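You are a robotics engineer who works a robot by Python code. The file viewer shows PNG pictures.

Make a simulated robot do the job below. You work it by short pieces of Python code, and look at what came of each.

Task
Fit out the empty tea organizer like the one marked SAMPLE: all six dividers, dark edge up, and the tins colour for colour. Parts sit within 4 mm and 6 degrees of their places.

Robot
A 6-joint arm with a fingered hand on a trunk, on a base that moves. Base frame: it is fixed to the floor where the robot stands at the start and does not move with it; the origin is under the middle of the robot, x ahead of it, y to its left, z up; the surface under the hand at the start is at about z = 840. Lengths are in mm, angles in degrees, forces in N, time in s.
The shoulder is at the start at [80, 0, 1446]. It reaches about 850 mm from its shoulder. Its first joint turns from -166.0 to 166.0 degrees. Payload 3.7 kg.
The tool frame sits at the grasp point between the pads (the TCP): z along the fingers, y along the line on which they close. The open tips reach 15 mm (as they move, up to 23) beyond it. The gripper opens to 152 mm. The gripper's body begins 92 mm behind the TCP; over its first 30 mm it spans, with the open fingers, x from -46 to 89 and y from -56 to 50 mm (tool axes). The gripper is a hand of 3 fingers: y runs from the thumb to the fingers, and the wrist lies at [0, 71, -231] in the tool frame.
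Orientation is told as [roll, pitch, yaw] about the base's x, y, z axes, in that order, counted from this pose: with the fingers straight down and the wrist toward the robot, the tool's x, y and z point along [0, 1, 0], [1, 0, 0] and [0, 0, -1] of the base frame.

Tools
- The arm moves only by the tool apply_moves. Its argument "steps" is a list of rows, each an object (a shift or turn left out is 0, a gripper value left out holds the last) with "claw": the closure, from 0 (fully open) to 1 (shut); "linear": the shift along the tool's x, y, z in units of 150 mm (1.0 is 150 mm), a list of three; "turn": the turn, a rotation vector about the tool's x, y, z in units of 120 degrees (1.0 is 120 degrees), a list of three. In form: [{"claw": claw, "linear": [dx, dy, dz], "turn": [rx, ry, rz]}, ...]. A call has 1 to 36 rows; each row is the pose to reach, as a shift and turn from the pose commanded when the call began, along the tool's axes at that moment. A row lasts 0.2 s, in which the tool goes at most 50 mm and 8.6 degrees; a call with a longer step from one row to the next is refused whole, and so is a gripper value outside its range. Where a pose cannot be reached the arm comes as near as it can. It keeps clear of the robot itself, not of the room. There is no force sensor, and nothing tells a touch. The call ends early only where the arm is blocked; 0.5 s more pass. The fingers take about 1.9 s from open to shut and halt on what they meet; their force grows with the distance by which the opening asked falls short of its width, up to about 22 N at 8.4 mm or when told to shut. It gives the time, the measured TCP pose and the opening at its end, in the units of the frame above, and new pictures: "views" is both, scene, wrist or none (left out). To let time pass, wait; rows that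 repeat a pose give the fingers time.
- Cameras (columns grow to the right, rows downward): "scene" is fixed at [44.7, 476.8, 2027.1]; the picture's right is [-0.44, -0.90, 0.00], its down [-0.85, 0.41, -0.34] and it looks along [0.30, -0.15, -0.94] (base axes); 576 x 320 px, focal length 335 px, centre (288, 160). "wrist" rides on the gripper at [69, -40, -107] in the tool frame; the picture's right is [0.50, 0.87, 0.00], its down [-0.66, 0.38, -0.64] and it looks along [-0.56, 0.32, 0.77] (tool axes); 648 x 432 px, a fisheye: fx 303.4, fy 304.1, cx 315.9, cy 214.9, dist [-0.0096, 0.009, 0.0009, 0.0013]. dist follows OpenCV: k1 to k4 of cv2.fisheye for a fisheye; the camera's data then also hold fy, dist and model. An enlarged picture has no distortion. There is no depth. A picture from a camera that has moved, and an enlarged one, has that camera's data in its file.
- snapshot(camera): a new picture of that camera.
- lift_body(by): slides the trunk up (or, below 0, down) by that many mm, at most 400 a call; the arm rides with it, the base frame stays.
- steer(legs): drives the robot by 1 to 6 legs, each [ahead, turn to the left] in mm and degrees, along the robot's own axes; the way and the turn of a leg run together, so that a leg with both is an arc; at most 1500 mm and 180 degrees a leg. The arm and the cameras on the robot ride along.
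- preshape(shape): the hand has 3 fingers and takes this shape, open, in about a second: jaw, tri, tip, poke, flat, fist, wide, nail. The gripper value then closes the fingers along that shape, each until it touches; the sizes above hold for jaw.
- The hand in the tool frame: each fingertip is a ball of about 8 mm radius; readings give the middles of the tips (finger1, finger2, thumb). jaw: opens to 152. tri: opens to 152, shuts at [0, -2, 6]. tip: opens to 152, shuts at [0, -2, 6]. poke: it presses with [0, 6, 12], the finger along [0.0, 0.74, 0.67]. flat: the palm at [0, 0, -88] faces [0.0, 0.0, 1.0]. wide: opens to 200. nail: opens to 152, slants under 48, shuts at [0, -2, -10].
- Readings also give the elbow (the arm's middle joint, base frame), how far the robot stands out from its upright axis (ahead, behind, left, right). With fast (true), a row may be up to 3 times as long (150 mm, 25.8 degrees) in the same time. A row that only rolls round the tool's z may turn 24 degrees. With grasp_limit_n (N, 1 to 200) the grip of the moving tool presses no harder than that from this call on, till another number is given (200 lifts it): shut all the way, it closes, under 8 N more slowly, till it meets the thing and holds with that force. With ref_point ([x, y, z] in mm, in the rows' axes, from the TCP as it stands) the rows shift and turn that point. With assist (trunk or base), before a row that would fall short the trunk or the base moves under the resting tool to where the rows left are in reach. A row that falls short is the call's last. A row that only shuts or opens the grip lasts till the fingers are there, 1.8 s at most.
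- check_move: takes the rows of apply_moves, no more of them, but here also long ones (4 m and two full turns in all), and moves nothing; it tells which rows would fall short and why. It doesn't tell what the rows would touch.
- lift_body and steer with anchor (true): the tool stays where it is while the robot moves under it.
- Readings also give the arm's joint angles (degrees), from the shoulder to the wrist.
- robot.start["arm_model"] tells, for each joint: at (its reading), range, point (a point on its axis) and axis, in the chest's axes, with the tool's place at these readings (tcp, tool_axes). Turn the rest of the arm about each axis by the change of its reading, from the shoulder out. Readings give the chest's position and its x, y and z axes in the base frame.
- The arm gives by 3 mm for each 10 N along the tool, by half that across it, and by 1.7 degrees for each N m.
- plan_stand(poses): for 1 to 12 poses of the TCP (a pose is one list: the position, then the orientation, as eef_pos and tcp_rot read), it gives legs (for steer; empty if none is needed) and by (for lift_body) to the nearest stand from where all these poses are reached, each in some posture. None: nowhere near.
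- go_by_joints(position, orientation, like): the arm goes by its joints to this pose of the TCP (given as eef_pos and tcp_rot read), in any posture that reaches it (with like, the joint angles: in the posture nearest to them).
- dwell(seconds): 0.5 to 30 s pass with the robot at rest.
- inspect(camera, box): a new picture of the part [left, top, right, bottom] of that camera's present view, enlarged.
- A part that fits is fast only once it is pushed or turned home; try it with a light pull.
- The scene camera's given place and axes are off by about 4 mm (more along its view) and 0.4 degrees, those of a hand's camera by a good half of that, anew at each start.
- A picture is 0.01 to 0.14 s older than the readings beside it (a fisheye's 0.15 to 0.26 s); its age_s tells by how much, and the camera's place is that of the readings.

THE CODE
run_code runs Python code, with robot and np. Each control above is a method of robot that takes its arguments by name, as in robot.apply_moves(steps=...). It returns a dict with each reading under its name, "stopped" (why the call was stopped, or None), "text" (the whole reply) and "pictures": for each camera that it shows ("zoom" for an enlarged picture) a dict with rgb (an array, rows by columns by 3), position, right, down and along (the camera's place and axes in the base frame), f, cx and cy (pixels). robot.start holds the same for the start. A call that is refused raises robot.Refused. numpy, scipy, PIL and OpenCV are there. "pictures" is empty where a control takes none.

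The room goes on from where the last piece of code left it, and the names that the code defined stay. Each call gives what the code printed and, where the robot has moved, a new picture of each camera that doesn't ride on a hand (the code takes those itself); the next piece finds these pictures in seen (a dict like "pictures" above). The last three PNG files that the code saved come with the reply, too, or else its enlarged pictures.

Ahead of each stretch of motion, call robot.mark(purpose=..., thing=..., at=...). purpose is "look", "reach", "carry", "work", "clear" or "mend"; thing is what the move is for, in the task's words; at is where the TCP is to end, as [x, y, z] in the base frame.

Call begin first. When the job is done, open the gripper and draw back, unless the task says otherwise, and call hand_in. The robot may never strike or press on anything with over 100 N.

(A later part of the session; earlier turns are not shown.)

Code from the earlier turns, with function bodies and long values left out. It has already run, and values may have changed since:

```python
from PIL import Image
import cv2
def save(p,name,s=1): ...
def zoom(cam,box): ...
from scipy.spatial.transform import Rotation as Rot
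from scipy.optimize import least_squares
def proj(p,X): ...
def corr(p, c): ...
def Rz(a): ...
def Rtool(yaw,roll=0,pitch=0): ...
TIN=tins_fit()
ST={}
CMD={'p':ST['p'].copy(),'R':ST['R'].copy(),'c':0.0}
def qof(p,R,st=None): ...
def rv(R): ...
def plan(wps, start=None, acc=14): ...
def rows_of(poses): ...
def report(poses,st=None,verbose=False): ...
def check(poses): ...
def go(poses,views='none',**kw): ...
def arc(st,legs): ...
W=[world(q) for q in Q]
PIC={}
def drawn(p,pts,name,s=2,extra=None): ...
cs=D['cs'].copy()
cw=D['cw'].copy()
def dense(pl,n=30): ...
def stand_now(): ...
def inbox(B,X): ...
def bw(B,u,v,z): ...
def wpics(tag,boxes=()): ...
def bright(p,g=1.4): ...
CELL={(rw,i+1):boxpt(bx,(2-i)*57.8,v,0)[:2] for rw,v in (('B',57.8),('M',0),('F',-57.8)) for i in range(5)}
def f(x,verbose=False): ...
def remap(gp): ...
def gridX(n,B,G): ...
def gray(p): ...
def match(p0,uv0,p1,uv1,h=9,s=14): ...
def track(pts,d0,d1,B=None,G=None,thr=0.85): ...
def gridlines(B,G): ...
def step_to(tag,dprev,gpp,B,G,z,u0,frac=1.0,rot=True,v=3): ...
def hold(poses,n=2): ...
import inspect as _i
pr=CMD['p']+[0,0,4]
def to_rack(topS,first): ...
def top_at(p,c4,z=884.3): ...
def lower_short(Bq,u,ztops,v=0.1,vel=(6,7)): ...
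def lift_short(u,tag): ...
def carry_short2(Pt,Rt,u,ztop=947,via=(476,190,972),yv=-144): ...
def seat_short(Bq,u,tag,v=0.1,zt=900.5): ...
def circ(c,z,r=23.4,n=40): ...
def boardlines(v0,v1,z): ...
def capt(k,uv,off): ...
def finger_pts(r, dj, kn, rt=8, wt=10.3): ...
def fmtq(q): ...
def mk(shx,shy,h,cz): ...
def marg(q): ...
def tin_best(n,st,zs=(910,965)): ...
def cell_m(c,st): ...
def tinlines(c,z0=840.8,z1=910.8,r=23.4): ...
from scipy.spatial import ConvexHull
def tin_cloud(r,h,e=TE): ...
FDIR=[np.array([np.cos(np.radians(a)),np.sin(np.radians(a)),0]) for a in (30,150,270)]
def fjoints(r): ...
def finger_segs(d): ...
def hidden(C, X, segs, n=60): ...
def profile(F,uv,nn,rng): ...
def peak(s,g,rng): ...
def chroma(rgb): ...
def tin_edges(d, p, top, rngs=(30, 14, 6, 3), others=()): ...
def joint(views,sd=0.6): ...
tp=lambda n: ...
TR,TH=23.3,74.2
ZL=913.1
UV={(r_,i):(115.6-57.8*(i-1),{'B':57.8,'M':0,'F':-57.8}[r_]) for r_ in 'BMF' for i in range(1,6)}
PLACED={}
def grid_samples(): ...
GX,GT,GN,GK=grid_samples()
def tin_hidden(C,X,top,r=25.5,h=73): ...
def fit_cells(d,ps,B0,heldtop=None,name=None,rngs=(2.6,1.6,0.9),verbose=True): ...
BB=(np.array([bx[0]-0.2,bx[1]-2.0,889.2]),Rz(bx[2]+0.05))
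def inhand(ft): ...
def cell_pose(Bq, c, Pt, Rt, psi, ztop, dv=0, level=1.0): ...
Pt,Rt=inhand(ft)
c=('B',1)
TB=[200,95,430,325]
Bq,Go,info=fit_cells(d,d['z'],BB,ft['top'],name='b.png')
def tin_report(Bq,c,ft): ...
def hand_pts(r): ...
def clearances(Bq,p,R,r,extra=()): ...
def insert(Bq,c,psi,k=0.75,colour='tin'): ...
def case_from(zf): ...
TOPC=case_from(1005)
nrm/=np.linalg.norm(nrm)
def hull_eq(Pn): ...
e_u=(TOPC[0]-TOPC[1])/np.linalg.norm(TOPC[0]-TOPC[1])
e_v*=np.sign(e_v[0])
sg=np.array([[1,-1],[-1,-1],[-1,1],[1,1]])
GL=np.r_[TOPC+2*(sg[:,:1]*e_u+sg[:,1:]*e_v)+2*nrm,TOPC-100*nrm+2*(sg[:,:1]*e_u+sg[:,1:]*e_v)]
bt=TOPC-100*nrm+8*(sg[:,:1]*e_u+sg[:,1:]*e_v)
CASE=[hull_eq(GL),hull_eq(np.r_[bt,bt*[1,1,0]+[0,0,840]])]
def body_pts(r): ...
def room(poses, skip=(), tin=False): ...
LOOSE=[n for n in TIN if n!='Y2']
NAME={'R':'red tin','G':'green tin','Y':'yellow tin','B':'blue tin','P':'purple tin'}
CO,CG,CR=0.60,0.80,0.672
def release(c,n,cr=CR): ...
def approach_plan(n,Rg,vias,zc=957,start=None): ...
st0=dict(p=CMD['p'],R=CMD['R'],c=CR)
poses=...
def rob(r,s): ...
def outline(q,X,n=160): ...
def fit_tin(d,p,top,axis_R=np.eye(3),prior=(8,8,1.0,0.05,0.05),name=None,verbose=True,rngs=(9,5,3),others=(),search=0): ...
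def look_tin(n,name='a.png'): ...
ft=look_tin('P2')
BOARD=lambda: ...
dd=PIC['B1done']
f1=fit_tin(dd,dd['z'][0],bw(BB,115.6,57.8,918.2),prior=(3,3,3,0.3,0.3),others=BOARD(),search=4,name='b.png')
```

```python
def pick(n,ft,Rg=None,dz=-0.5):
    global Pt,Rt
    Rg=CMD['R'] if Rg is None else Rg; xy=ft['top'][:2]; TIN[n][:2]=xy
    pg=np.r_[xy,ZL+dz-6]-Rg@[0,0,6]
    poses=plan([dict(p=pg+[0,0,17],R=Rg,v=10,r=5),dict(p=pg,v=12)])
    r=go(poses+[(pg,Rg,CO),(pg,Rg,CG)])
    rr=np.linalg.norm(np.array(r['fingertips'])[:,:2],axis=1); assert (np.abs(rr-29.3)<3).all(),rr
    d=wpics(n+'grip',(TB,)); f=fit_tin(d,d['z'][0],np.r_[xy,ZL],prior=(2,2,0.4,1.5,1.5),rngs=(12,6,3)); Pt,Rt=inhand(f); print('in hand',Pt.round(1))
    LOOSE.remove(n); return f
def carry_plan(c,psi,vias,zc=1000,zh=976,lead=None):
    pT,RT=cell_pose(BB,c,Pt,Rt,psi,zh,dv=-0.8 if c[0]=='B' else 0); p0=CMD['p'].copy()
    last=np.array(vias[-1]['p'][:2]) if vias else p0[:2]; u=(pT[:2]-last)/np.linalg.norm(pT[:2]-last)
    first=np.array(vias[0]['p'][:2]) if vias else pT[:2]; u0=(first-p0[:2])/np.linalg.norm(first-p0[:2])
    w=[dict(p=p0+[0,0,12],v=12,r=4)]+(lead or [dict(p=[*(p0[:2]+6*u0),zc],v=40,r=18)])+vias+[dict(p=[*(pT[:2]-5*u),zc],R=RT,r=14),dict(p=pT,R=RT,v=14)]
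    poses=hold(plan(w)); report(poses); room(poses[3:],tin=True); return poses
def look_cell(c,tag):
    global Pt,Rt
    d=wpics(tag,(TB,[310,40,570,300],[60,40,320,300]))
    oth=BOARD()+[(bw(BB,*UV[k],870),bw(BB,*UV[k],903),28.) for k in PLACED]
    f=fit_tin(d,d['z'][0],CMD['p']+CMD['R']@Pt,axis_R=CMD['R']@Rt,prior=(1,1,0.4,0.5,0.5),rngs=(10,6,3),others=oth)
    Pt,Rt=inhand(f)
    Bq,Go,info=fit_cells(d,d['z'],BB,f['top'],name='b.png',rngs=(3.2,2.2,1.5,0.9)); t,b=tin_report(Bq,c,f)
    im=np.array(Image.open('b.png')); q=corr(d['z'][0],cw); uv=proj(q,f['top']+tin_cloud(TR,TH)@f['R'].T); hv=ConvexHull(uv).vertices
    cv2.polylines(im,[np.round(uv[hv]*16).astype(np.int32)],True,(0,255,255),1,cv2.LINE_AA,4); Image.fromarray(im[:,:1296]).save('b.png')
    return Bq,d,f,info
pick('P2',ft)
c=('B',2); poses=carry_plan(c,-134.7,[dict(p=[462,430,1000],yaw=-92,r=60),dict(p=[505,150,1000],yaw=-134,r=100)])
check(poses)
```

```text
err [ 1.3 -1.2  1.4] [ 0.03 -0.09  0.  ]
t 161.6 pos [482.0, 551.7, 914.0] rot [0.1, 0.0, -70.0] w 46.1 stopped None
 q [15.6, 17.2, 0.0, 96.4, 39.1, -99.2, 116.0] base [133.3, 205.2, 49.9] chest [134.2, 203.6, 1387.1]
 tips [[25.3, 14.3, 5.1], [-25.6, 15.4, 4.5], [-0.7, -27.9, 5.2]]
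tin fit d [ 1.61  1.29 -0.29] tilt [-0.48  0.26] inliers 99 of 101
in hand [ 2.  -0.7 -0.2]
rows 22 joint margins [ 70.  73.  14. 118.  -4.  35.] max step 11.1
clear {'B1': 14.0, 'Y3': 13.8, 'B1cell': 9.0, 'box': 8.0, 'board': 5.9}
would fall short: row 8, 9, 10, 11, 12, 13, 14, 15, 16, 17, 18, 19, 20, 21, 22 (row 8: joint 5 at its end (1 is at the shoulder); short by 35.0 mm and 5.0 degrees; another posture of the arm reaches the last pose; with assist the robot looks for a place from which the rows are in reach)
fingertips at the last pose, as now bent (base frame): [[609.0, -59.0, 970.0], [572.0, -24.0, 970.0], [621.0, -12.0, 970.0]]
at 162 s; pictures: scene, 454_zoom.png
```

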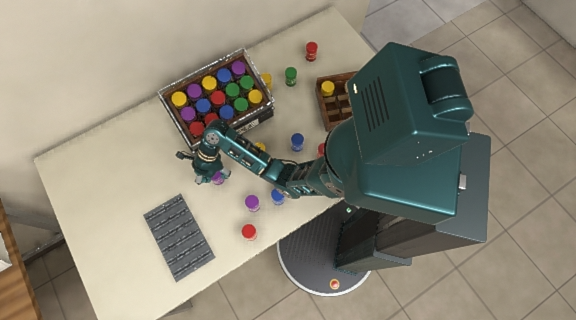

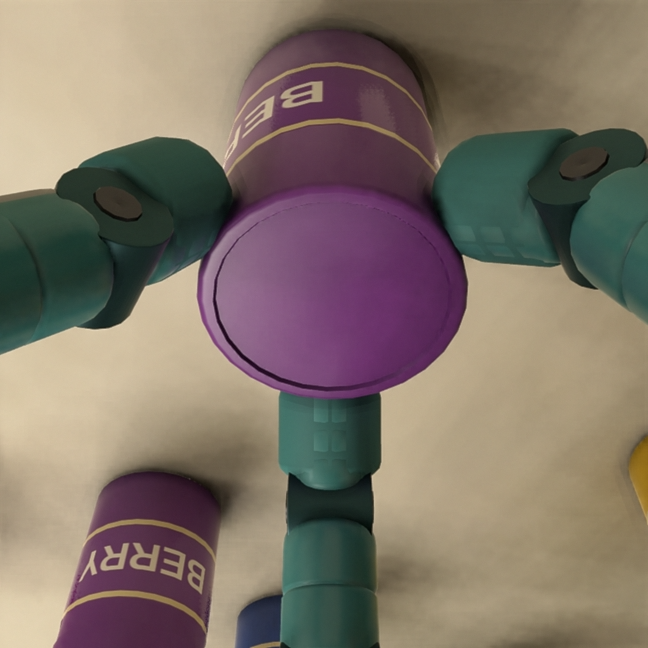

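```python
def yaw_ok(p,m=3.5,st=None):
    ys=[y for y in range(-260,-20,2) if (lambda q: q is not None and q[4]>-115+m and abs(q[5])<166 and 15<q[2]<145 and q[0]<128)(qof(np.array(p,float),Rtool(y),st))]
    return (ys[0],ys[-1]) if ys else None
for p in ([480,553,1000],[470,450,1000],[480,370,1000],[500,280,1000],[520,200,1000],[540,130,1000],[560,60,1000],[580,0,1000],[602,-32,1000]): print(p,yaw_ok(p))
poses=carry_plan(c,-134.7,[dict(p=[474,450,1000],yaw=-102,r=50),dict(p=[505,280,1000],yaw=-132,r=70),dict(p=[545,80,1000],yaw=-140,r=70)],lead=[dict(p=[479,547,1000],yaw=-84,v=40,r=18)])
report(poses,verbose=True); check(poses)
```

```text
[480, 553, 1000] (-200, -72)
[470, 450, 1000] (-196, -98)
[480, 370, 1000] (-206, -114)
[500, 280, 1000] (-224, -132)
[520, 200, 1000] (-242, -140)
[540, 130, 1000] (-258, -144)
[560, 60, 1000] (-260, -142)
[580, 0, 1000] (-260, -136)
[602, -32, 1000] (-260, -128)
rows 22 joint margins [ 70.  73.  14. 121.   1.  26.] max step 11.6
clear {'B1': 14.3, 'Y3': 13.8, 'B1cell': 9.0, 'box': 8.0, 'board': 5.9}
[481. 553. 922.] [  0.   0. -70.] 0.8 [  15.   18.   98.   39. -100.  117.]
[480. 552. 940.] [  0.   0. -73.] 0.8 [  15.   18.  101.   39. -102.  122.]
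[480. 549. 970.] [  0.   0. -78.] 0.8 [  15.   19.  107.   37. -104.  130.]
[479. 542. 996.] [  0.   0. -84.] 0.8 [  15.   20.  113.   36. -106.  137.]
[ 477.  516. 1000.] [  0.   0. -90.] 0.8 [  18.   17.  118.   35. -108.  141.]
[ 476.  477. 1000.] [  0.   0. -97.] 0.8 [  23.   13.  124.   34. -109.  143.]
[ 478.  435. 1000.] [   0.    0. -105.] 0.8 [  30.   10.  129.   34. -109.  145.]
[ 484.  393. 1000.] [   0.    0. -112.] 0.8 [  37.    8.  131.   34. -110.  146.]
[ 492.  350. 1000.] [   0.    0. -120.] 0.8 [  45.    7.  133.   34. -111.  146.]
[ 500.  306. 1000.] [   0.    0. -126.] 0.8 [  53.    7.  133.   35. -111.  145.]
[ 509.  263. 1000.] [   0.    0. -131.] 0.8 [  61.    8.  131.   37. -112.  143.]
[ 517.  219. 1000.] [   0.    0. -134.] 0.8 [  69.   11.  128.   39. -113.  139.]
[ 526.  176. 1000.] [   0.    0. -136.] 0.8 [  76.   14.  123.   41. -114.  135.]
[ 535.  132. 1000.] [   0.    0. -138.] 0.8 [  81.   17.  117.   42. -114.  132.]
[ 547.   89. 1000.] [   0.    0. -139.] 0.8 [  86.   22.  109.   43. -114.  127.]
[ 562.   48. 1000.] [   0.    0. -138.] 0.8 [  89.   27.  100.   43. -112.  121.]
[ 581.    9. 1000.] [   0.    0. -136.] 0.8 [  92.   34.   88.   43. -111.  115.]
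[596. -20. 999.] [   0.    0. -135.] 0.8 [  93.   39.   78.   43. -109.  109.]
[601. -30. 984.] [   0.    0. -135.] 0.8 [  94.   40.   73.   42. -106.  105.]
[602. -31. 975.] [   0.    0. -135.] 0.8 [  94.   40.   71.   42. -104.  104.]
[602. -31. 975.] [   0.    0. -135.] 0.8 [  94.   40.   71.   42. -104.  104.]
[602. -31. 975.] [   0.    0. -135.] 0.8 [  94.   40.   71.   42. -104.  104.]
rows 22 joint margins [ 70.  73.  14. 121.   1.  26.] max step 11.6
every row is in reach
fingertips at the last pose, as now bent (base frame): [[609.0, -59.0, 970.0], [572.0, -24.0, 970.0], [621.0, -12.0, 970.0]]
at 162 s; pictures: scene
```

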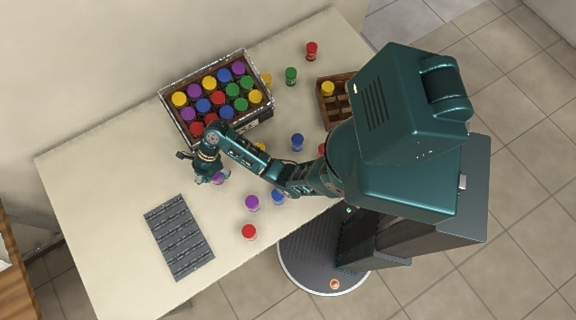

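```python
poses=carry_plan(c,-134.7,[dict(p=[474,450,1000],yaw=-102,r=50),dict(p=[505,280,1000],yaw=-133,r=70),dict(p=[545,30,996],yaw=-147,r=50)],lead=[dict(p=[479,547,1000],yaw=-84,v=40,r=18)],zc=994)
check(poses)
robot.mark(purpose='carry',thing='purple tin',at=[*CELL[c],933])
r=go(poses)
Bq,d,f,info=look_cell(c,'B2over')
def check_placed(d,Bq,k,p,name=None):
    oth=BOARD()+[(bw(BB,*UV[j],870),bw(BB,*UV[j],903),27.) for j in PLACED if j!=k]
    if CMD['c']>0.75: oth.append((CMD['p']-[0,0,15],CMD['p']-[0,0,58],28.))
    f1=fit_tin(d,p,bw(Bq,*UV[k],918.2),prior=(2,2,3,0.3,0.3),others=oth,search=3,name=name,verbose=False); t=inbox(Bq,f1['top'])[0]-np.r_[UV[k],0]
    print(k,'top rel. cell',t.round(1),'inliers',f1['inl'],'of',f1['n']); return t
check_placed(d,Bq,('B',1),d['z'][2],'a.png')
```

```text
rows 22 joint margins [ 70.  73.  14. 121.   2.  26.] max step 12.5
clear {'B1': 13.3, 'Y3': 13.8, 'B1cell': 5.7, 'box': 8.0, 'board': 5.9}
every row is in reach
fingertips at the last pose, as now bent (base frame): [[609.0, -59.0, 970.0], [572.0, -24.0, 970.0], [621.0, -12.0, 970.0]]
err [-0.9  3.5 -0.1] [ 0.11  0.19 -0.  ]
t 166.1 pos [600.7, -27.8, 974.9] rot [0.2, 0.3, -134.7] w 46.0 stopped None
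 q [93.3, 39.7, 0.0, 70.7, 41.8, -104.5, 104.3] base [133.3, 205.2, 49.9] chest [134.3, 203.4, 1387.1]
 tips [[25.3, 14.3, 5.1], [-25.6, 15.4, 4.5], [-0.7, -27.9, 5.2]]
tin fit d [-0.49 -0.09  0.29] tilt [-0.09 -0.03] inliers 63 of 77
grid d [ 0.57 -1.49 -0.01] rot [-0.27 -0.58  0.17] offs [-0.1  0.2 -0.1 -0.1  0.3  0.1] inliers [16, 45, 35, 43, 48, 12] of 233
tin rel. cell: top [  0.7  -1.1 975.8] bottom [  0.8  -1.8 902.8]
('B', 1) top rel. cell [  1.   -0.  922.9] inliers 22 of 41
at 166 s; pictures: scene, b.png, a.png
```

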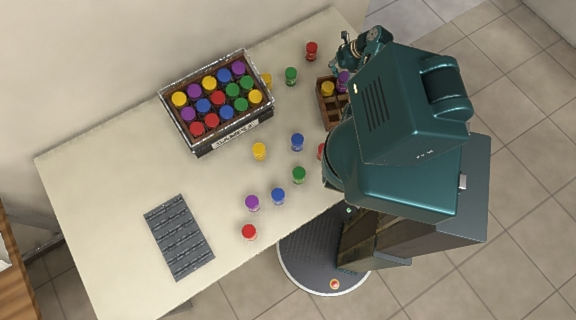

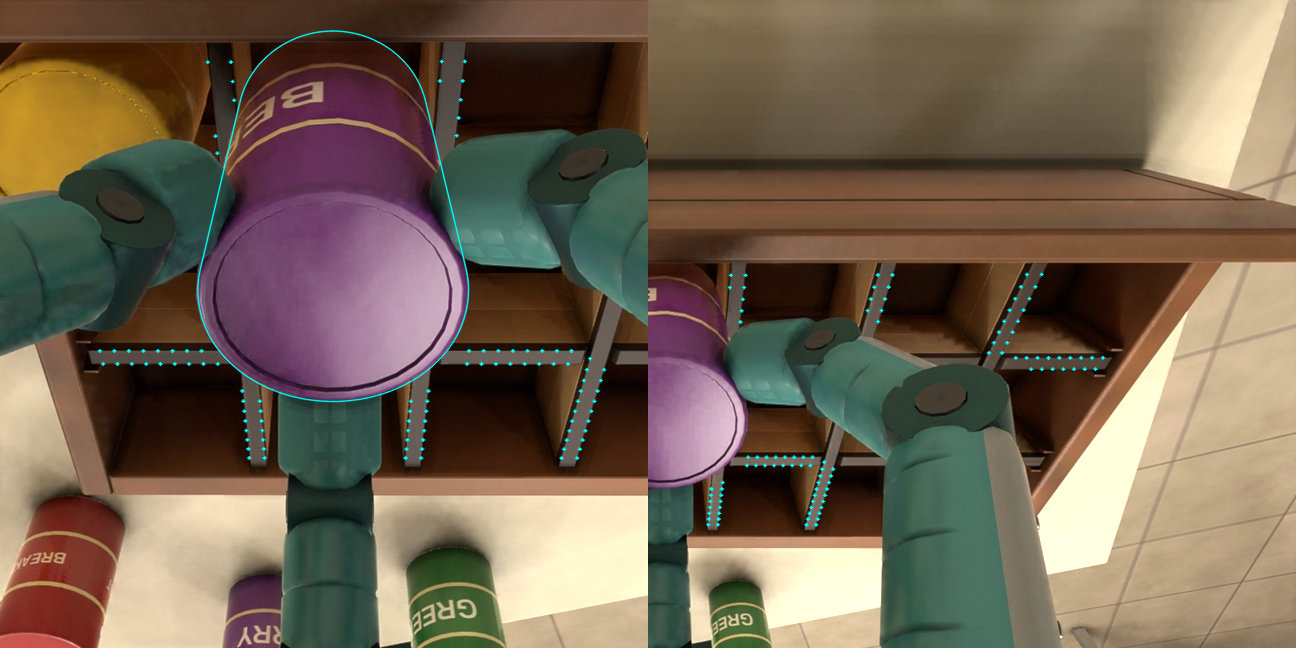

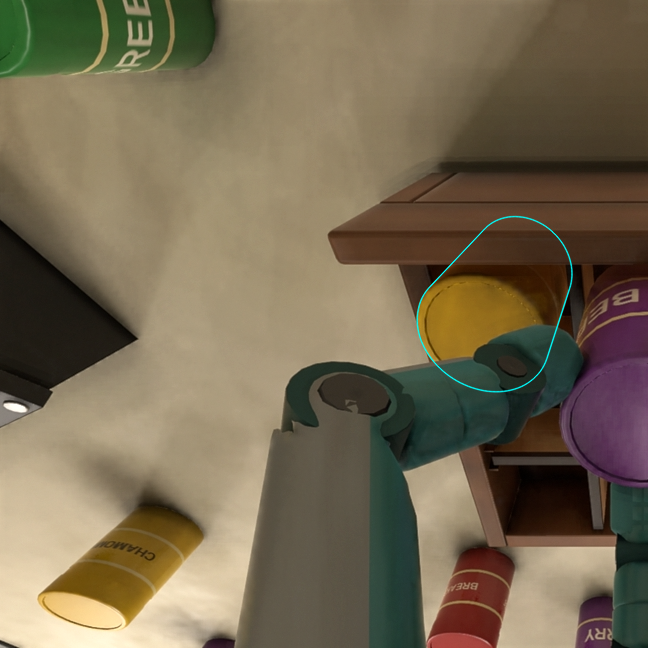

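```python
ZB=922.7
for fn in ('fit_cells','clearances','room','check_placed'):
    src=_i.getsource(globals()[fn]).replace('918.2','ZB')
    if fn=='fit_cells':
        src=src.replace("def f(x): return np.r_[np.concatenate([((proj(q,W(x,i))-tg)*nn).sum(1)/sc/0.5 for q,i,tg,nn,sc,p in M]),x/pr]","rs=lambda x: np.concatenate([((proj(q,W(x,i))-tg)*nn).sum(1)/sc for q,i,tg,nn,sc,p in M])")
        src=src.replace("sol=least_squares(f,x,loss='cauchy',f_scale=max(0.5,rmm/2.5)); x=sol.x","x=least_squares(lambda x: np.r_[rob(rs(x),max(0.25,rmm/4))/0.6,x/pr],x).x").replace("res=sol.fun[:-12]*0.5","res=rs(x)")
    globals()['SRC_'+fn]=src; exec(src,globals())
Bq,Go,info=fit_cells(d,d['z'],BB,f['top'],rngs=(3.2,2.2,1.5,0.9)); t,b=tin_report(Bq,c,f)
def insert(Bq,c,psi,k=0.75):
    back=c[0]=='B'; dv=-0.8 if back else 0
    zt=935.5 if back else ZB+0.8
    p1,R=cell_pose(Bq,c,Pt,Rt,psi,971,dv); p2,R=cell_pose(Bq,c,Pt,Rt,psi,zt,dv)
    R0_=CMD['R']; mid=lambda p,R: p+R@(Pt+Rt@[0,0,-55])
    e=(mid(p1,R)-mid(CMD['p'],R0_))*[1,1,0]*(1-k); p1=p1-e; p2=p2-e
    print('fingers',clearances(Bq,p2,R,33))
    r=go(plan([dict(p=p1,R=R,v=5,r=2),dict(p=p1-[0,0,9],v=6,r=2),dict(p=p2,R=R,v=14)]))
    d=wpics('in',(TB,)); oth=BOARD()+[(bw(BB,*UV[k_],870),bw(BB,*UV[k_],907),28.) for k_ in PLACED]+[(bw(BB,*UV[c],840),bw(BB,*UV[c],862),36.)]
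    f=fit_tin(d,d['z'][0],CMD['p']+CMD['R']@Pt,axis_R=CMD['R']@Rt,prior=(1,1,2,0.5,0.5),rngs=(12,6,3),others=oth,name='c.png')
    ok=np.abs(f['x'][:3]).max()<2.2 and abs(ST['p'][2]-CMD['p'][2])<3 and f['inl']>25
    print('in place' if ok else 'CHECK'); return ok
ok=insert(Bq,c,-134.7)
```

```text
grid d [ 0.55 -1.58 -0.15] rot [-0.05 -0.06  0.04] offs [-0.2  0.2 -0.2 -0.   0.4 -0.2] inliers [16, 47, 33, 43, 36, 11] of 233
tin rel. cell: top [  1.1  -2.  976.4] bottom [  1.   -2.1 903.4]
fingers {'board': 3.6, 'B1': 2.1, 'rim': 25.8}
err [-0.6  1.4 -0.4] [ 0.01  0.16 -0.1 ]
t 167.6 pos [601.8, -31.0, 933.7] rot [0.2, 0.3, -134.8] w 46.0 stopped None
 q [93.5, 38.6, 0.0, 63.8, 40.7, -98.5, 98.9] base [133.3, 205.2, 49.9] chest [134.3, 203.3, 1387.1]
 tips [[25.3, 14.3, 5.1], [-25.6, 15.4, 4.5], [-0.7, -27.9, 5.2]]
tin fit d [ 0.69 -0.15  0.74] tilt [ 0.1  -0.11] inliers 56 of 59
in place
at 168 s; pictures: scene, c.png
```

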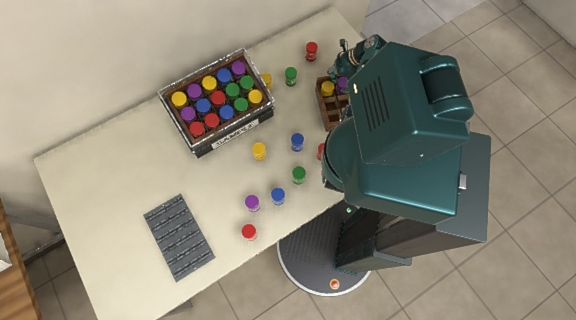

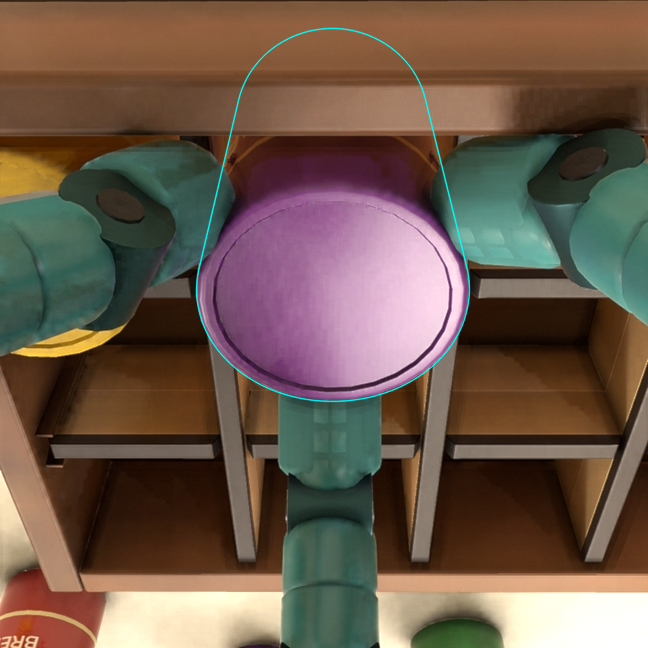

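```python
def Rlean(psi,a,az=None):
    az=np.radians(psi+120 if az is None else az); ch=np.array([np.cos(az),np.sin(az),0]); return Rot.from_rotvec(np.radians(a)*np.cross(ch,[0,0,1])).as_matrix()@Rtool(psi)
PLACED[c]='P2'
for yw in (-140,-130,-120):
  for a in (0,7):
    R=Rlean(yw,a); print(yw,a,[fmtq(qof(np.r_[TIN['Y3'][:2],z],R)) for z in (912,1000)],end=' '); room([(np.r_[TIN['Y3'][:2],z],R,0.6) for z in (912,930,950)],skip=('Y3',))
for a in (0,7): print([fmtq(qof(np.r_[CELL[('B',3)],z],Rlean(-134.7,a))) for z in (930,1000)],[fmtq(qof(np.array(p),Rlean(-140,a))) for p in ([520,200,1000],[535,80,1000],[545,-40,1000])])
for zt in (935,931,928):
    R=Rlean(-134.7,7); p=bw(BB,0,57,zt-7.5)-R@[0,0,6]; print(zt,clearances(BB,p,R,33))
```

```text
-140 0 [[37, -2, 121, 17, -83, 156], [37, 7, 134, 17, -103, 163]] clear {'case': 4.8}
-140 7 [[34, -6, 124, 12, -76, 156], [34, 2, 137, 12, -97, 160]] clear {'case': 17.8}
-130 0 [[39, -1, 120, 24, -87, 146], [39, 8, 132, 25, -105, 155]] clear {'case': 3.6}
-130 7 [[37, -5, 124, 21, -79, 144], [37, 3, 136, 21, -99, 152]] clear {'case': 16.9}
-120 0 [[41, 1, 118, 30, -91, 137], [41, 9, 130, 32, -108, 148]] clear {'case': 3.4}
-120 7 [[40, -4, 122, 29, -84, 134], [40, 4, 135, 29, -103, 144]] clear {'case': 16.9}
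[[99, 46, 47, 40, -95, 90], [99, 48, 61, 42, -106, 99]] [[71, 11, 127, 37, -111, 141], [88, 21, 111, 44, -114, 127], [99, 34, 87, 44, -113, 112]]
[[100, 40, 58, 44, -95, 88], [100, 42, 69, 46, -105, 97]] [[72, 6, 132, 36, -106, 137], [89, 17, 116, 45, -110, 123], [101, 30, 93, 47, -110, 109]]
935 {'board': 3.1, 'B2': 3.3, 'rim': 20.5}
931 {'board': 1.7, 'B2': 1.1, 'rim': 16.5}
928 {'board': 0.7, 'B2': -0.2, 'rim': 13.5}
at 168 s; pictures: none, as the robot has not moved
```

```python
def step_to(cprev,nprev,n,Rg,vias,cr=CR,zc=960):
    PLACED[cprev]=nprev
    poses=approach_plan(n,Rg,vias,zc=zc,start=dict(p=CMD['p'],R=CMD['R'],c=cr))
    report(poses); o=room(poses[2:]); txt=robot.check_move(steps=rows_of(poses))['text']
    assert txt.startswith('every row'),txt
    assert min(o.values())>4,o
    release(cprev,nprev,cr)
    robot.mark(purpose='reach',thing=NAME[n[0]],at=[*TIN[n][:2],ZL])
    r=go(poses); return look_tin(n)
ft=step_to(c,'P2','Y3',Rlean(-134,7),[dict(p=[520,170,960],R=Rlean(-136,5),c=CO,r=100)])
print(ft['top'])
```

```text
rows 15 joint margins [ 70.  63.  15. 121.   8.  21.] max step 11.9
clear {'Y3': 15.8}
err [-0.5  1.4  0.1] [-0.06  0.09 -0.1 ]
t 168.2 pos [601.9, -31.0, 934.2] rot [0.3, 0.3, -134.8] w 48.5 stopped None
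 q [93.4, 38.6, 0.0, 63.9, 40.7, -98.5, 98.9] base [133.3, 205.2, 49.9] chest [134.3, 203.3, 1387.1]
 tips [[27.2, 14.7, 6.0], [-28.2, 15.8, 5.9], [0.0, -29.1, 4.9]]
err [ 1.6 -1.5  0.8] [-0.02  0.11 -0.08]
t 171.7 pos [503.5, 368.3, 943.9] rot [6.0, 3.4, -133.9] w 59.7 stopped None
 q [36.2, -3.0, 0.0, 128.6, 17.5, -85.0, 150.6] base [133.3, 205.2, 49.9] chest [134.1, 203.4, 1387.1]
 tips [[33.3, 18.8, 6.7], [-33.5, 19.2, 6.5], [-0.1, -38.3, 6.9]]
tin fit d [-0.82  2.99  0.21] tilt [ 0.   -0.01] inliers 155 of 159
[501.12 372.77 913.31]
at 172 s; pictures: scene, a.png
```

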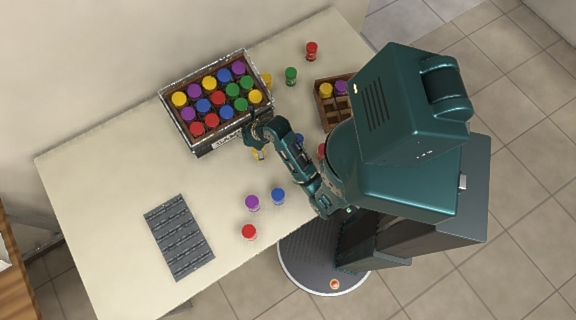

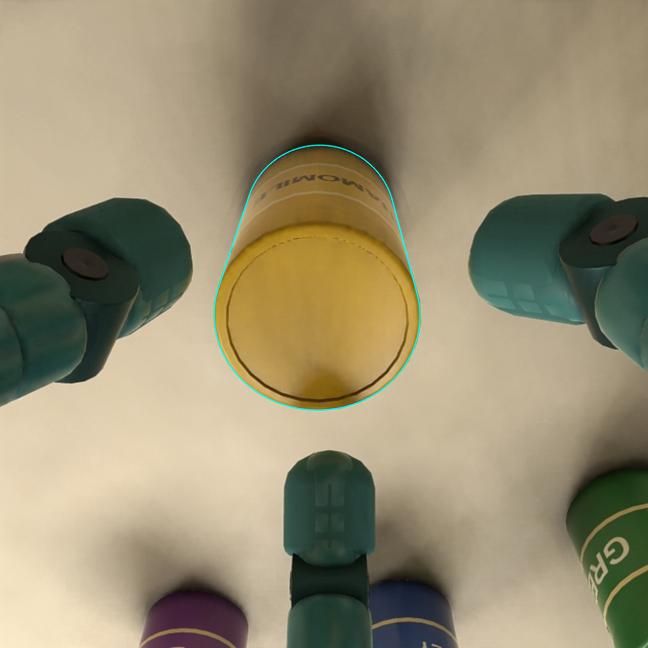

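```python
pick('Y3',ft,dz=-2)
c=('B',3); poses=carry_plan(c,-134.7,[dict(p=[512,150,1002],R=Rlean(-139,7),r=90),dict(p=[528,-20,998],R=Rlean(-140,7),r=45)],zc=1000)
txt=robot.check_move(steps=rows_of(poses))['text']; print(txt); assert txt.startswith('every row')
robot.mark(purpose='carry',thing='yellow tin',at=[*CELL[c],933])
r=go(poses)
Bq,d,f,info=look_cell(c,'B3over')
```

```text
err [ 0.8  0.4 -0.7] [-0.02  0.11 -0.08]
t 173.9 pos [501.2, 373.3, 910.4] rot [6.0, 3.4, -133.9] w 44.6 stopped None
 q [35.1, -5.7, 0.0, 123.8, 17.1, -77.6, 149.3] base [133.3, 205.2, 49.9] chest [134.3, 203.5, 1387.1]
 tips [[26.6, 15.0, 4.6], [-26.1, 14.2, 6.1], [-0.1, -29.2, 4.9]]
tin fit d [ 2.35 -1.56 -0.02] tilt [0.83 0.75] inliers 75 of 90
in hand [ 3.6 -1.  -1.6]
rows 19 joint margins [ 63.  61.   9. 116.   3.  19.] max step 12.2
clear {'B1': 17.1, 'B2cell': 6.4, 'box': 8.0, 'board': 5.7}
every row is in reach
fingertips at the last pose, as now bent (base frame): [[594.0, -116.0, 971.0], [559.0, -79.0, 963.0], [606.0, -66.0, 970.0]]
err [0.2 0.9 0.5] [-0.02 -0.03 -0.11]
t 177.8 pos [586.0, -85.4, 973.6] rot [7.2, 3.4, -134.6] w 44.9 stopped None
 q [100.6, 39.8, 0.0, 68.8, 45.1, -101.9, 94.1] base [133.3, 205.2, 49.9] chest [134.1, 203.7, 1386.7]
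 tips [[26.6, 15.0, 4.6], [-24.1, 14.2, 5.3], [-0.1, -29.2, 4.9]]
tin fit d [ 0.33 -0.1   0.4 ] tilt [-0.27 -0.41] inliers 65 of 97
grid d [-2.98  0.04  0.19] rot [ 0.02 -0.    1.55] offs [ 0.  -0.  -0.1  0.1  0.  -0.1] inliers [0, 54, 22, 0, 2, 4] of 107
tin rel. cell: top [ -0.9   2.5 976.2] bottom [ -1.1   3.  903.2]
at 178 s; pictures: scene, b.png
```

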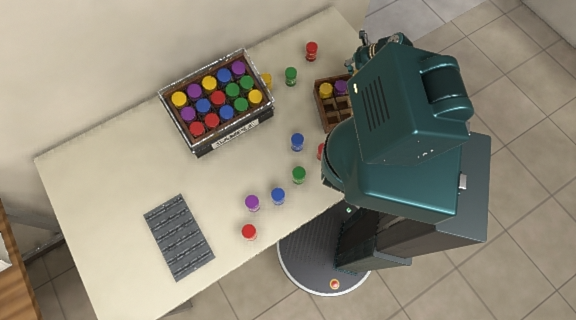

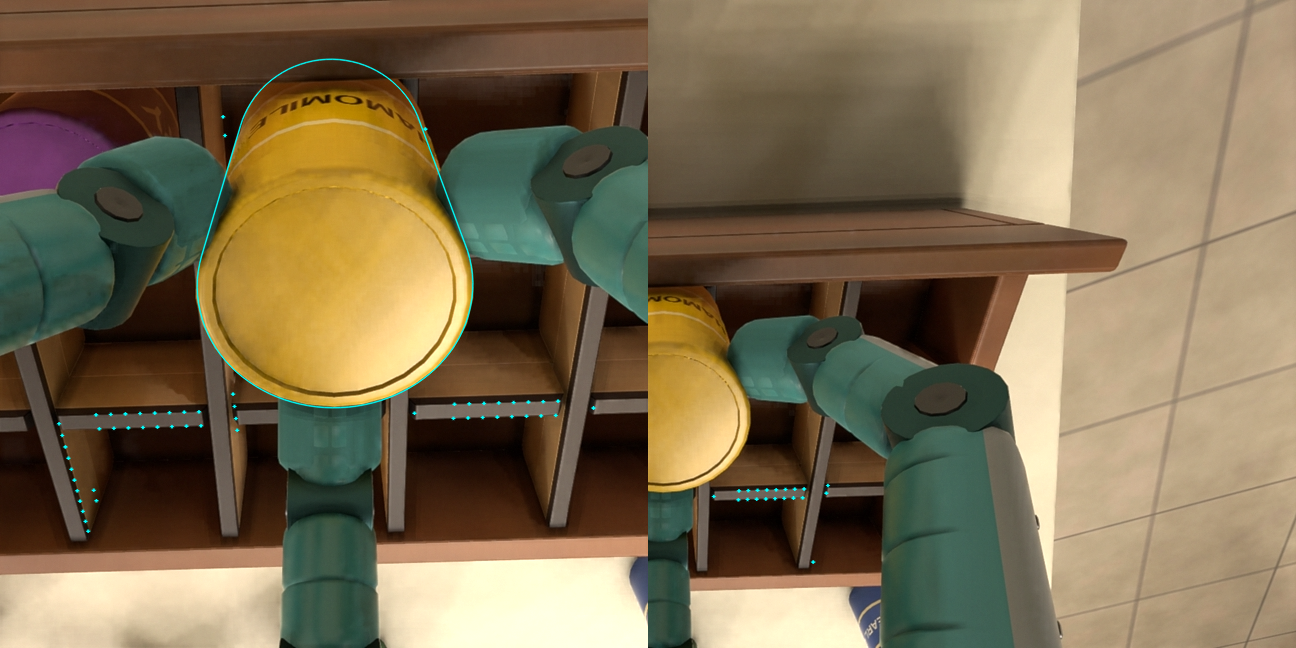

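```python
def grid_search(d,B0,heldtop,S=14,A=4):
    p=d['z'][0]; q=corr(p,cw); F=np.log(cv2.GaussianBlur(p['rgb'][...,2].astype(np.float32),(0,0),1.2)+12); segs=finger_segs(d)
    X=B0[0]+GX@B0[1].T; vis=~hidden(q['position'],X,segs)&~tin_hidden(q['position'],X,heldtop,r=28)
    for k in PLACED: vis&=~tin_hidden(q['position'],X,bw(B0,*UV[k],ZB),r=30)
    u=proj(q,X); vis&=(u.min(1)>10)&(u.max(1)<638)&(GX[:,0]<45)
    g=lambda uv: cv2.remap(F,uv[None,:,0].astype(np.float32),uv[None,:,1].astype(np.float32),cv2.INTER_LINEAR,borderMode=cv2.BORDER_REPLICATE)[0]
    best=[]; piv=np.r_[heldtop[:2],B0[0][2]]
    for a in np.arange(-A,A+.1,0.75):
        Rm=Rz(a)@B0[1]; o=piv+Rz(a)@(B0[0]-piv); Xi=(GX-1.3*GN)[vis]@Rm.T; Xo=(GX+1.1*GN)[vis]@Rm.T
        for dx in np.arange(-S,S+.1,1.):
            for dy in np.arange(-S,S+.1,1.):
                c_=o+[dx,dy,0]; best.append((np.clip(g(proj(q,c_+Xi))-g(proj(q,c_+Xo)),-0.4,0.4).mean(),c_,Rm))
    b=max(best,key=lambda t:t[0]); print('search score',round(float(b[0]),2),'shift',(b[1]-B0[0]).round(1),'yaw',rv(b[2]@B0[1].T)[2].round(2)); return b[1],b[2]
Bs=grid_search(d,BB,f['top'])
Bq,Go,info=fit_cells(d,d['z'],Bs,f['top'],name='b.png',rngs=(2.2,1.5,0.9)); tin_report(Bq,c,f); print(Bq[0]-BB[0],rv(Bq[1]@BB[1].T))
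zz=zoom('scene',[300,50,380,140])
drawn(corr(zz,cs),[dense(np.array([bw(B_,u,v,895) for u,v in[(153,86),(153,-95),(-153,-95)]]),4) for B_ in (BB,)],'a.png',1.5)
```

```text
search score 0.37 shift [-1.3  7.8  0. ] yaw 1.25
grid d [ 0.07 -0.1   0.19] rot [-0.    0.01  0.28] offs [-0.   0.  -0.5  0.7 -0.1 -0.2] inliers [0, 69, 29, 18, 30, 71] of 286
tin rel. cell: top [ -8.8   2.5 976.2] bottom [ -9.    3.1 903.2]
[-1.24  7.68  0.19] [-0.    0.01  1.53]
at 178 s; pictures: b.png, a.png
```

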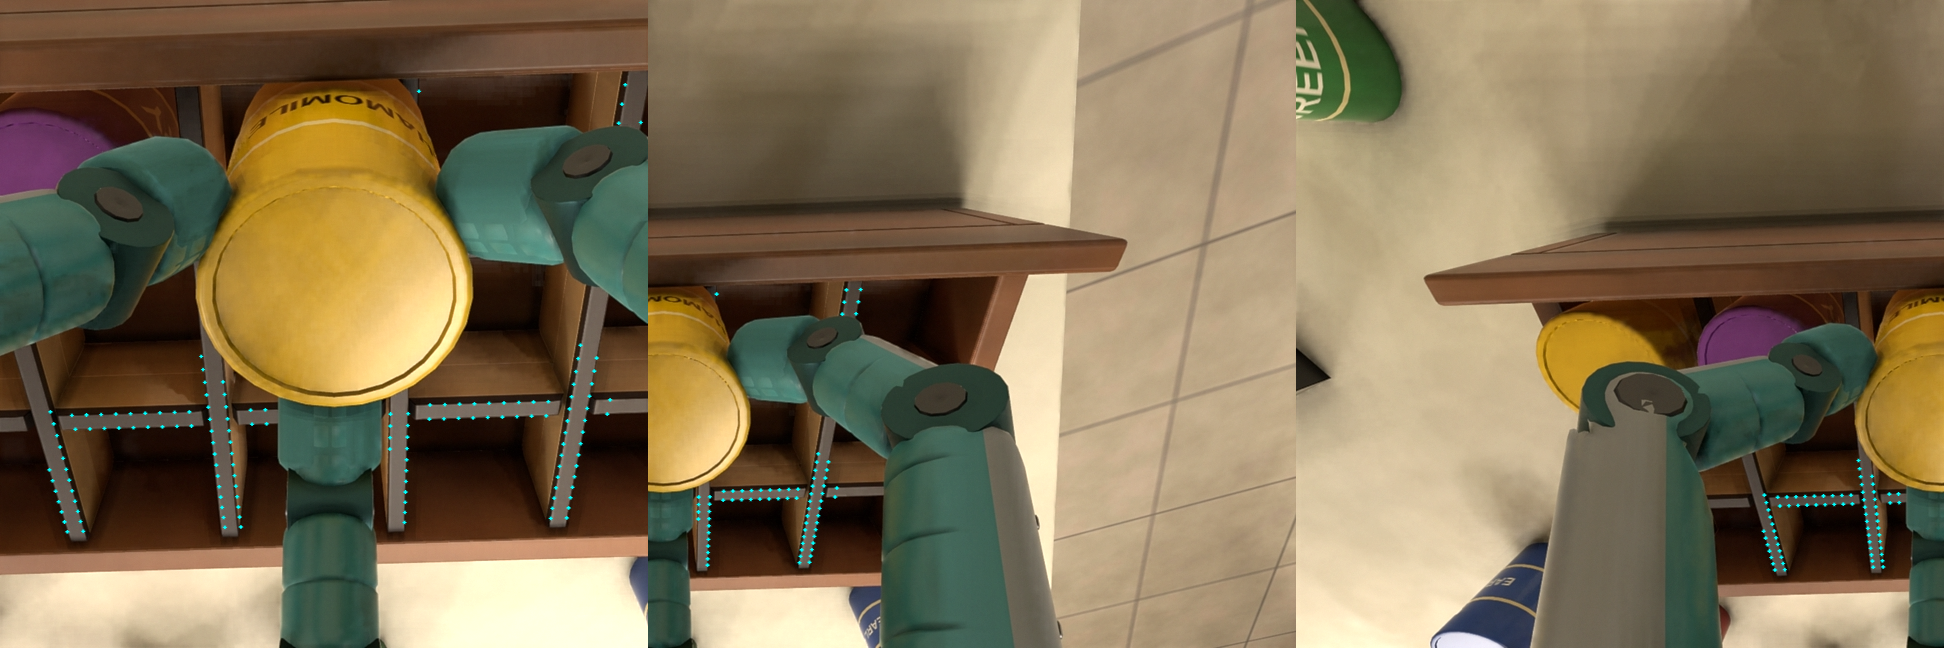

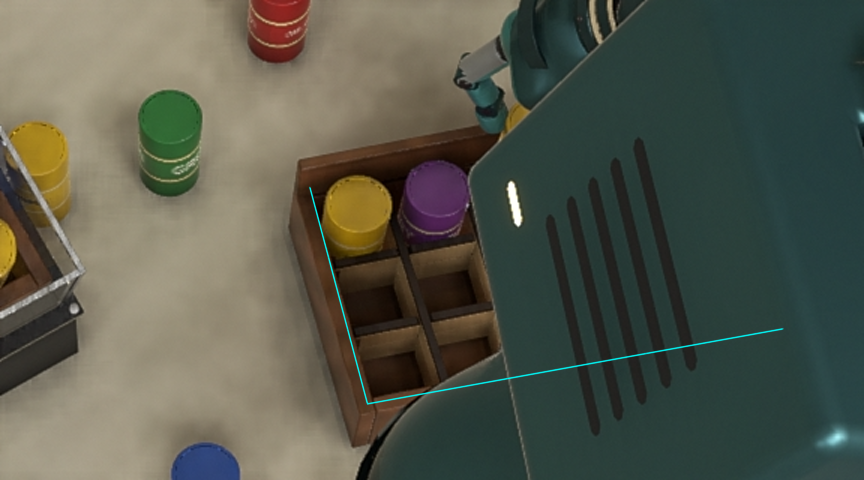

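```python
BB=(Bq[0]*[1,1,0]+[0,0,889.2],Rz(np.degrees(np.arctan2(Bq[1][1,0],Bq[1][0,0]))))
BYAW=np.degrees(np.arctan2(BB[1][1,0],BB[1][0,0])); print(BB[0],BYAW)
for k in CELL: CELL[k]=bw(BB,*UV[k],890)[:2]
PSB=lambda: np.degrees(np.arctan2(BB[1][1,0],BB[1][0,0]))-120
PSM=lambda: PSB()-15
for k in PLACED: check_placed(d,Bq,k,d['z'][2])
p1,R1=cell_pose(BB,c,Pt,Rt,PSB(),972,-0.8)
r=go(hold(plan([dict(p=p1,R=R1,v=8)]),1))
Bq,d,f,info=look_cell(c,'B3over2')
```

```text
[532.42 -65.96 889.2 ] -13.142842344502615
('B', 1) top rel. cell [ -0.2  -0.5 922.7] inliers 4 of 4
('B', 2) top rel. cell [ -3.3  -3.1 921.7] inliers 14 of 20
err [-0.5 -0.7  1.6] [-0.02  0.13  0.05]
t 178.6 pos [584.0, -77.9, 970.3] rot [6.6, 3.2, -132.9] w 44.9 stopped None
 q [100.1, 39.4, 0.0, 68.9, 45.1, -103.0, 93.4] base [133.3, 205.2, 49.9] chest [134.0, 204.0, 1386.7]
 tips [[26.6, 15.0, 4.6], [-24.1, 14.2, 5.3], [-0.1, -29.2, 4.9]]
tin fit d [0.2  0.07 0.45] tilt [-0.58 -0.4 ] inliers 70 of 92
grid d [ 0.64  2.52 -0.48] rot [ 0.01 -0.05  0.06] offs [ 0.   0.  -0.7  0.8 -0.1  0.1] inliers [0, 66, 38, 16, 59, 55] of 287
tin rel. cell: top [ -2.5  -0.6 972.9] bottom [ -3.1  -0.  899.9]
at 179 s; pictures: scene, b.png
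```

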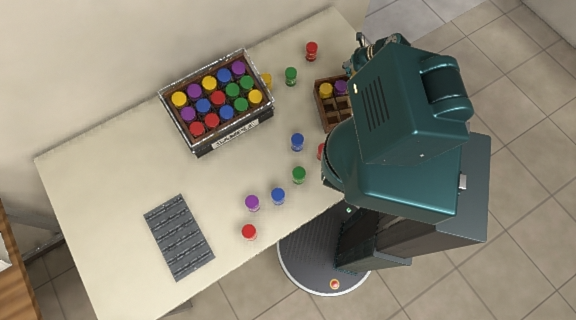

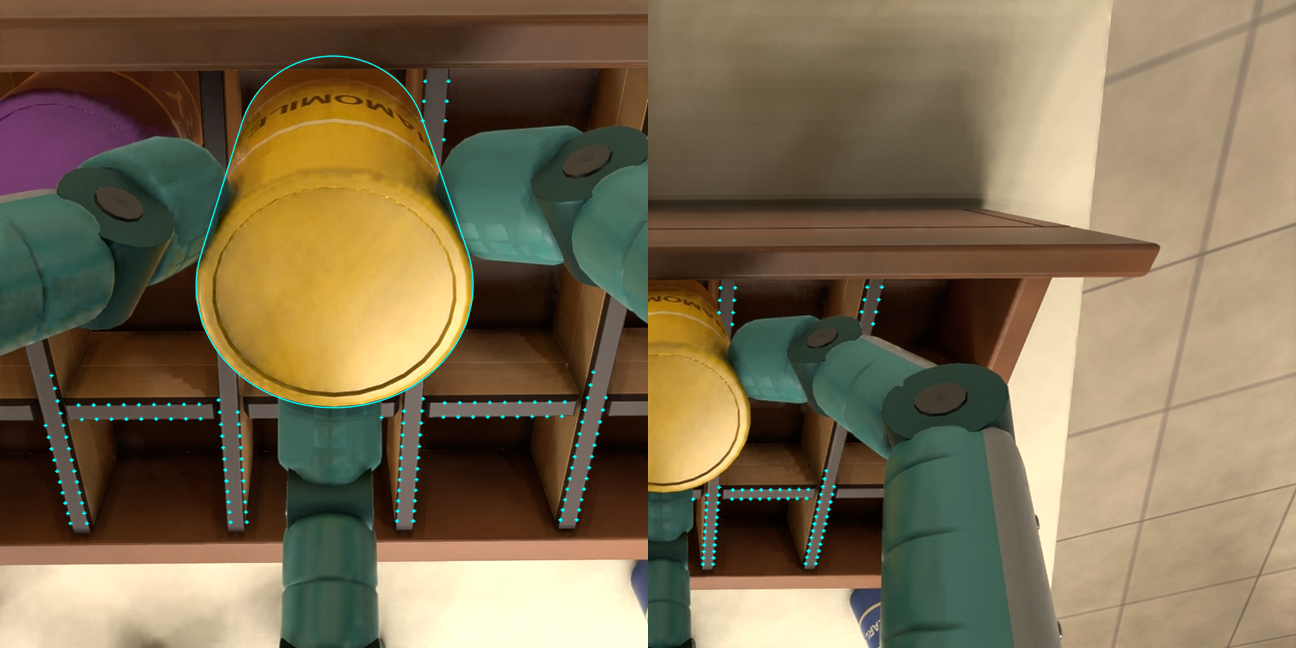

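```python
Bq,d,f,info=look_cell(c,'B3over3')
```

```text
tin fit d [0.18 0.05 0.3 ] tilt [-0.23 -0.18] inliers 84 of 94
grid d [ 0.64  2.53 -0.48] rot [ 0.01 -0.05  0.06] offs [ 0.   0.  -0.8  0.8 -0.1  0.1] inliers [0, 66, 37, 15, 58, 55] of 287
tin rel. cell: top [ -2.4  -0.4 973.2] bottom [ -3.3   0.5 900.2]
at 179 s; pictures: b.png
```

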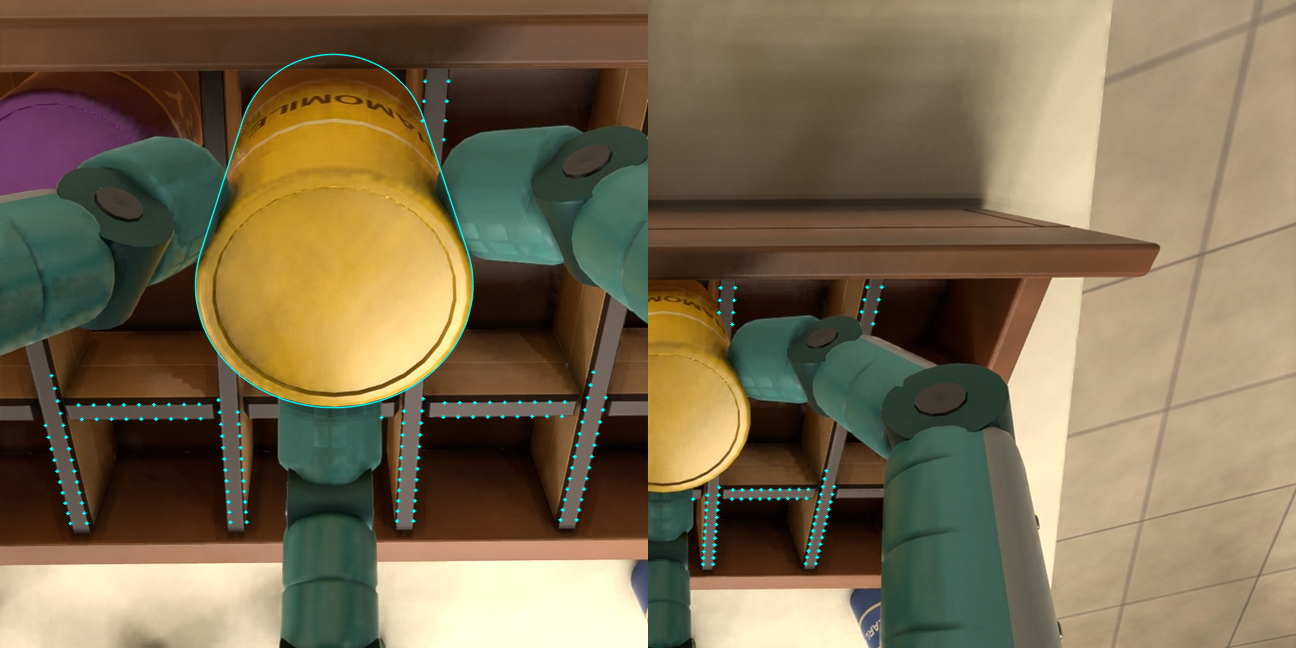

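```python
BB=((BB[0]+Bq[0]*[1,1,0]+[0,0,889.2])/2,BB[1])
for k in CELL: CELL[k]=bw(BB,*UV[k],890)[:2]
def insert(Bq,c,psi,k=0.8):
    back=c[0]=='B'; dv=-0.8 if back else 0
    zt=936 if back else ZB+0.8
    z1=min(971,inbox(Bq,CMD['p']+CMD['R']@Pt)[0,2]-2)
    p1,R=cell_pose(Bq,c,Pt,Rt,psi,z1,dv); p2,R=cell_pose(Bq,c,Pt,Rt,psi,zt,dv)
    mid=lambda p,R: p+R@(Pt+Rt@[0,0,-55])
    e=(mid(p1,R)-mid(CMD['p'],CMD['R']))*[1,1,0]*(1-k); p1=p1-e; p2=p2-e
    print('fingers',clearances(Bq,p2,R,35.4))
    r=go(plan([dict(p=p1,R=R,v=5,r=2),dict(p=p1-[0,0,9],v=6,r=2),dict(p=p2,R=R,v=14)]))
    d=wpics('in',(TB,)); oth=BOARD()+[(bw(BB,*UV[k_],870),bw(BB,*UV[k_],907),28.) for k_ in PLACED]+[(bw(BB,*UV[c],840),bw(BB,*UV[c],862),36.)]
    f=fit_tin(d,d['z'][0],CMD['p']+CMD['R']@Pt,axis_R=CMD['R']@Rt,prior=(1,1,2,0.5,0.5),rngs=(12,6,3),others=oth,name='c.png')
    ok=np.abs(f['x'][:3]).max()<2.5 and abs(ST['p'][2]-CMD['p'][2])<3 and f['inl']>25
    print('in place' if ok else 'CHECK'); return ok
CR=0.635
def release(c,n,Bq):
    p,R=CMD['p'].copy(),CMD['R'].copy(); up=np.array([0,0,3. if c[0]=='B' else 1.])
    robot.mark(purpose='clear',thing=NAME[n[0]],at=(p+[0,0,25]).tolist())
    r=go([(p,R,CR),(p+up,R,CR),(p+2*up,R,CR)]); PLACED[c]=n
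    d=wpics('rel',(TB,)); t=check_placed(d,Bq,c,d['z'][0],'c.png')
    ok=abs(t[2]-ZB)<3 and r['gripper_width']>52; print('settled' if ok else 'CHECK'); return ok
ok=insert(Bq,c,PSB())
if ok: ok=release(c,'Y3',Bq)
```

```text
fingers {'board': 4.7, 'B2': 0.8, 'rim': 19.8}
err [-0.8 -0.6 -0.4] [-0.05 -0.21 -0.14]
t 180.1 pos [584.0, -75.9, 931.2] rot [5.9, 3.6, -133.1] w 44.9 stopped None
 q [100.1, 38.7, 0.0, 61.9, 44.4, -98.0, 88.5] base [133.3, 205.2, 49.9] chest [133.9, 203.9, 1386.7]
 tips [[26.6, 15.0, 4.6], [-24.1, 14.2, 5.3], [-0.1, -29.2, 4.9]]
tin fit d [ 0.33 -0.1   0.45] tilt [ 0.02 -0.01] inliers 63 of 68
in place
err [-0.4 -1.2 -0. ] [-0.05 -0.21 -0.04]
t 181.9 pos [584.4, -76.5, 937.6] rot [5.9, 3.6, -133.0] w 56.6 stopped None
 q [100.1, 38.9, 0.0, 63.1, 44.5, -99.0, 89.4] base [133.3, 205.2, 49.9] chest [133.8, 203.9, 1386.7]
 tips [[31.5, 17.9, 5.7], [-30.8, 18.2, 6.3], [-0.1, -35.5, 5.7]]
('B', 3) top rel. cell [ -0.8   1.2 925.1] inliers 80 of 86
settled
at 182 s; pictures: scene, c.png
```

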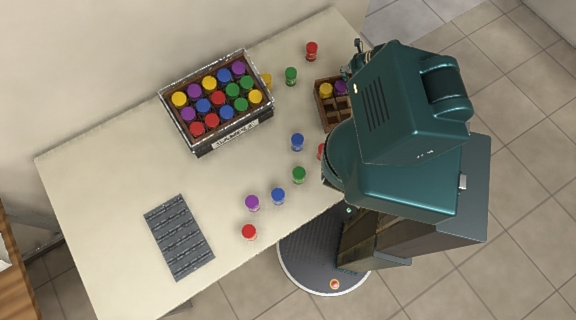

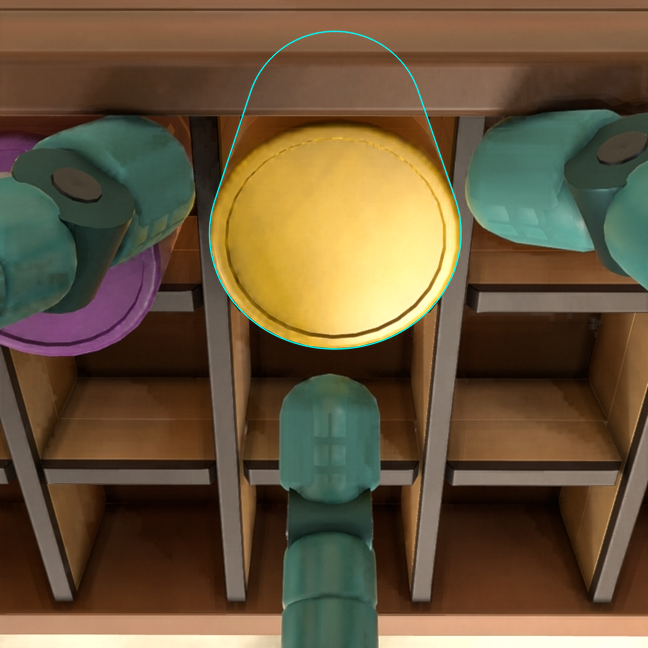

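```python
stM=stand_now()
for legs in ([[-150,0]],[[-165,0]],[[-180,0]],[[-160,0],[0,-12]],[[-160,0],[0,-25]]):
    st=arc(stM,legs); sh=np.array(st[:2])+80*np.array([np.cos(np.radians(st[2])),np.sin(np.radians(st[2]))])
    tm={n:tin_best(n,st) for n in ['B3','P3','P1','B2','R3','G2','G3','R2','B1']}
    cm={k:min(marg(qof(np.r_[CELL[k],z],Rlean(PSB(),7) if k[0]=='B' else Rtool(PSM()),st)) for z in (922,1003)) for k in [('B',4),('B',5),('M',1),('M',3),('M',5),('F',1)]}
    print(legs,sh.round(0),{k:round(v[0]) for k,v in tm.items()},{k[0]+str(k[1]):round(v) for k,v in cm.items()})
```

```text
[[-150, 0]] [ 89. 150.] {'B3': 17, 'P3': 20, 'P1': 3, 'B2': 16, 'R3': 20, 'G2': 10, 'G3': 12, 'R2': 14, 'B1': 19} {'B4': 18, 'B5': 2, 'M1': 18, 'M3': 15, 'M5': 15, 'F1': 12}
[[-165, 0]] [ 79. 139.] {'B3': 19, 'P3': 21, 'P1': 4, 'B2': 16, 'R3': 21, 'G2': 10, 'G3': 15, 'R2': 15, 'B1': 20} {'B4': 20, 'B5': 4, 'M1': 20, 'M3': 16, 'M5': 15, 'F1': 13}
[[-180, 0]] [ 70. 127.] {'B3': 21, 'P3': 23, 'P1': 5, 'B2': 17, 'R3': 22, 'G2': 10, 'G3': 16, 'R2': 16, 'B1': 21} {'B4': 21, 'B5': 5, 'M1': 21, 'M3': 17, 'M5': 16, 'F1': 15}
[[-160, 0], [0, -12]] [ 94. 131.] {'B3': 20, 'P3': 21, 'P1': 3, 'B2': 16, 'R3': 21, 'G2': 8, 'G3': 13, 'R2': 13, 'B1': 19} {'B4': 17, 'B5': 17, 'M1': 18, 'M3': 14, 'M5': 13, 'F1': 12}
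[[-160, 0], [0, -25]] [103. 115.] {'B3': 19, 'P3': 22, 'P1': 1, 'B2': 16, 'R3': 22, 'G2': 5, 'G3': 13, 'R2': 12, 'B1': 19} {'B4': 15, 'B5': 15, 'M1': 17, 'M3': 13, 'M5': 11, 'F1': 12}
at 182 s; pictures: none, as the robot has not moved
```

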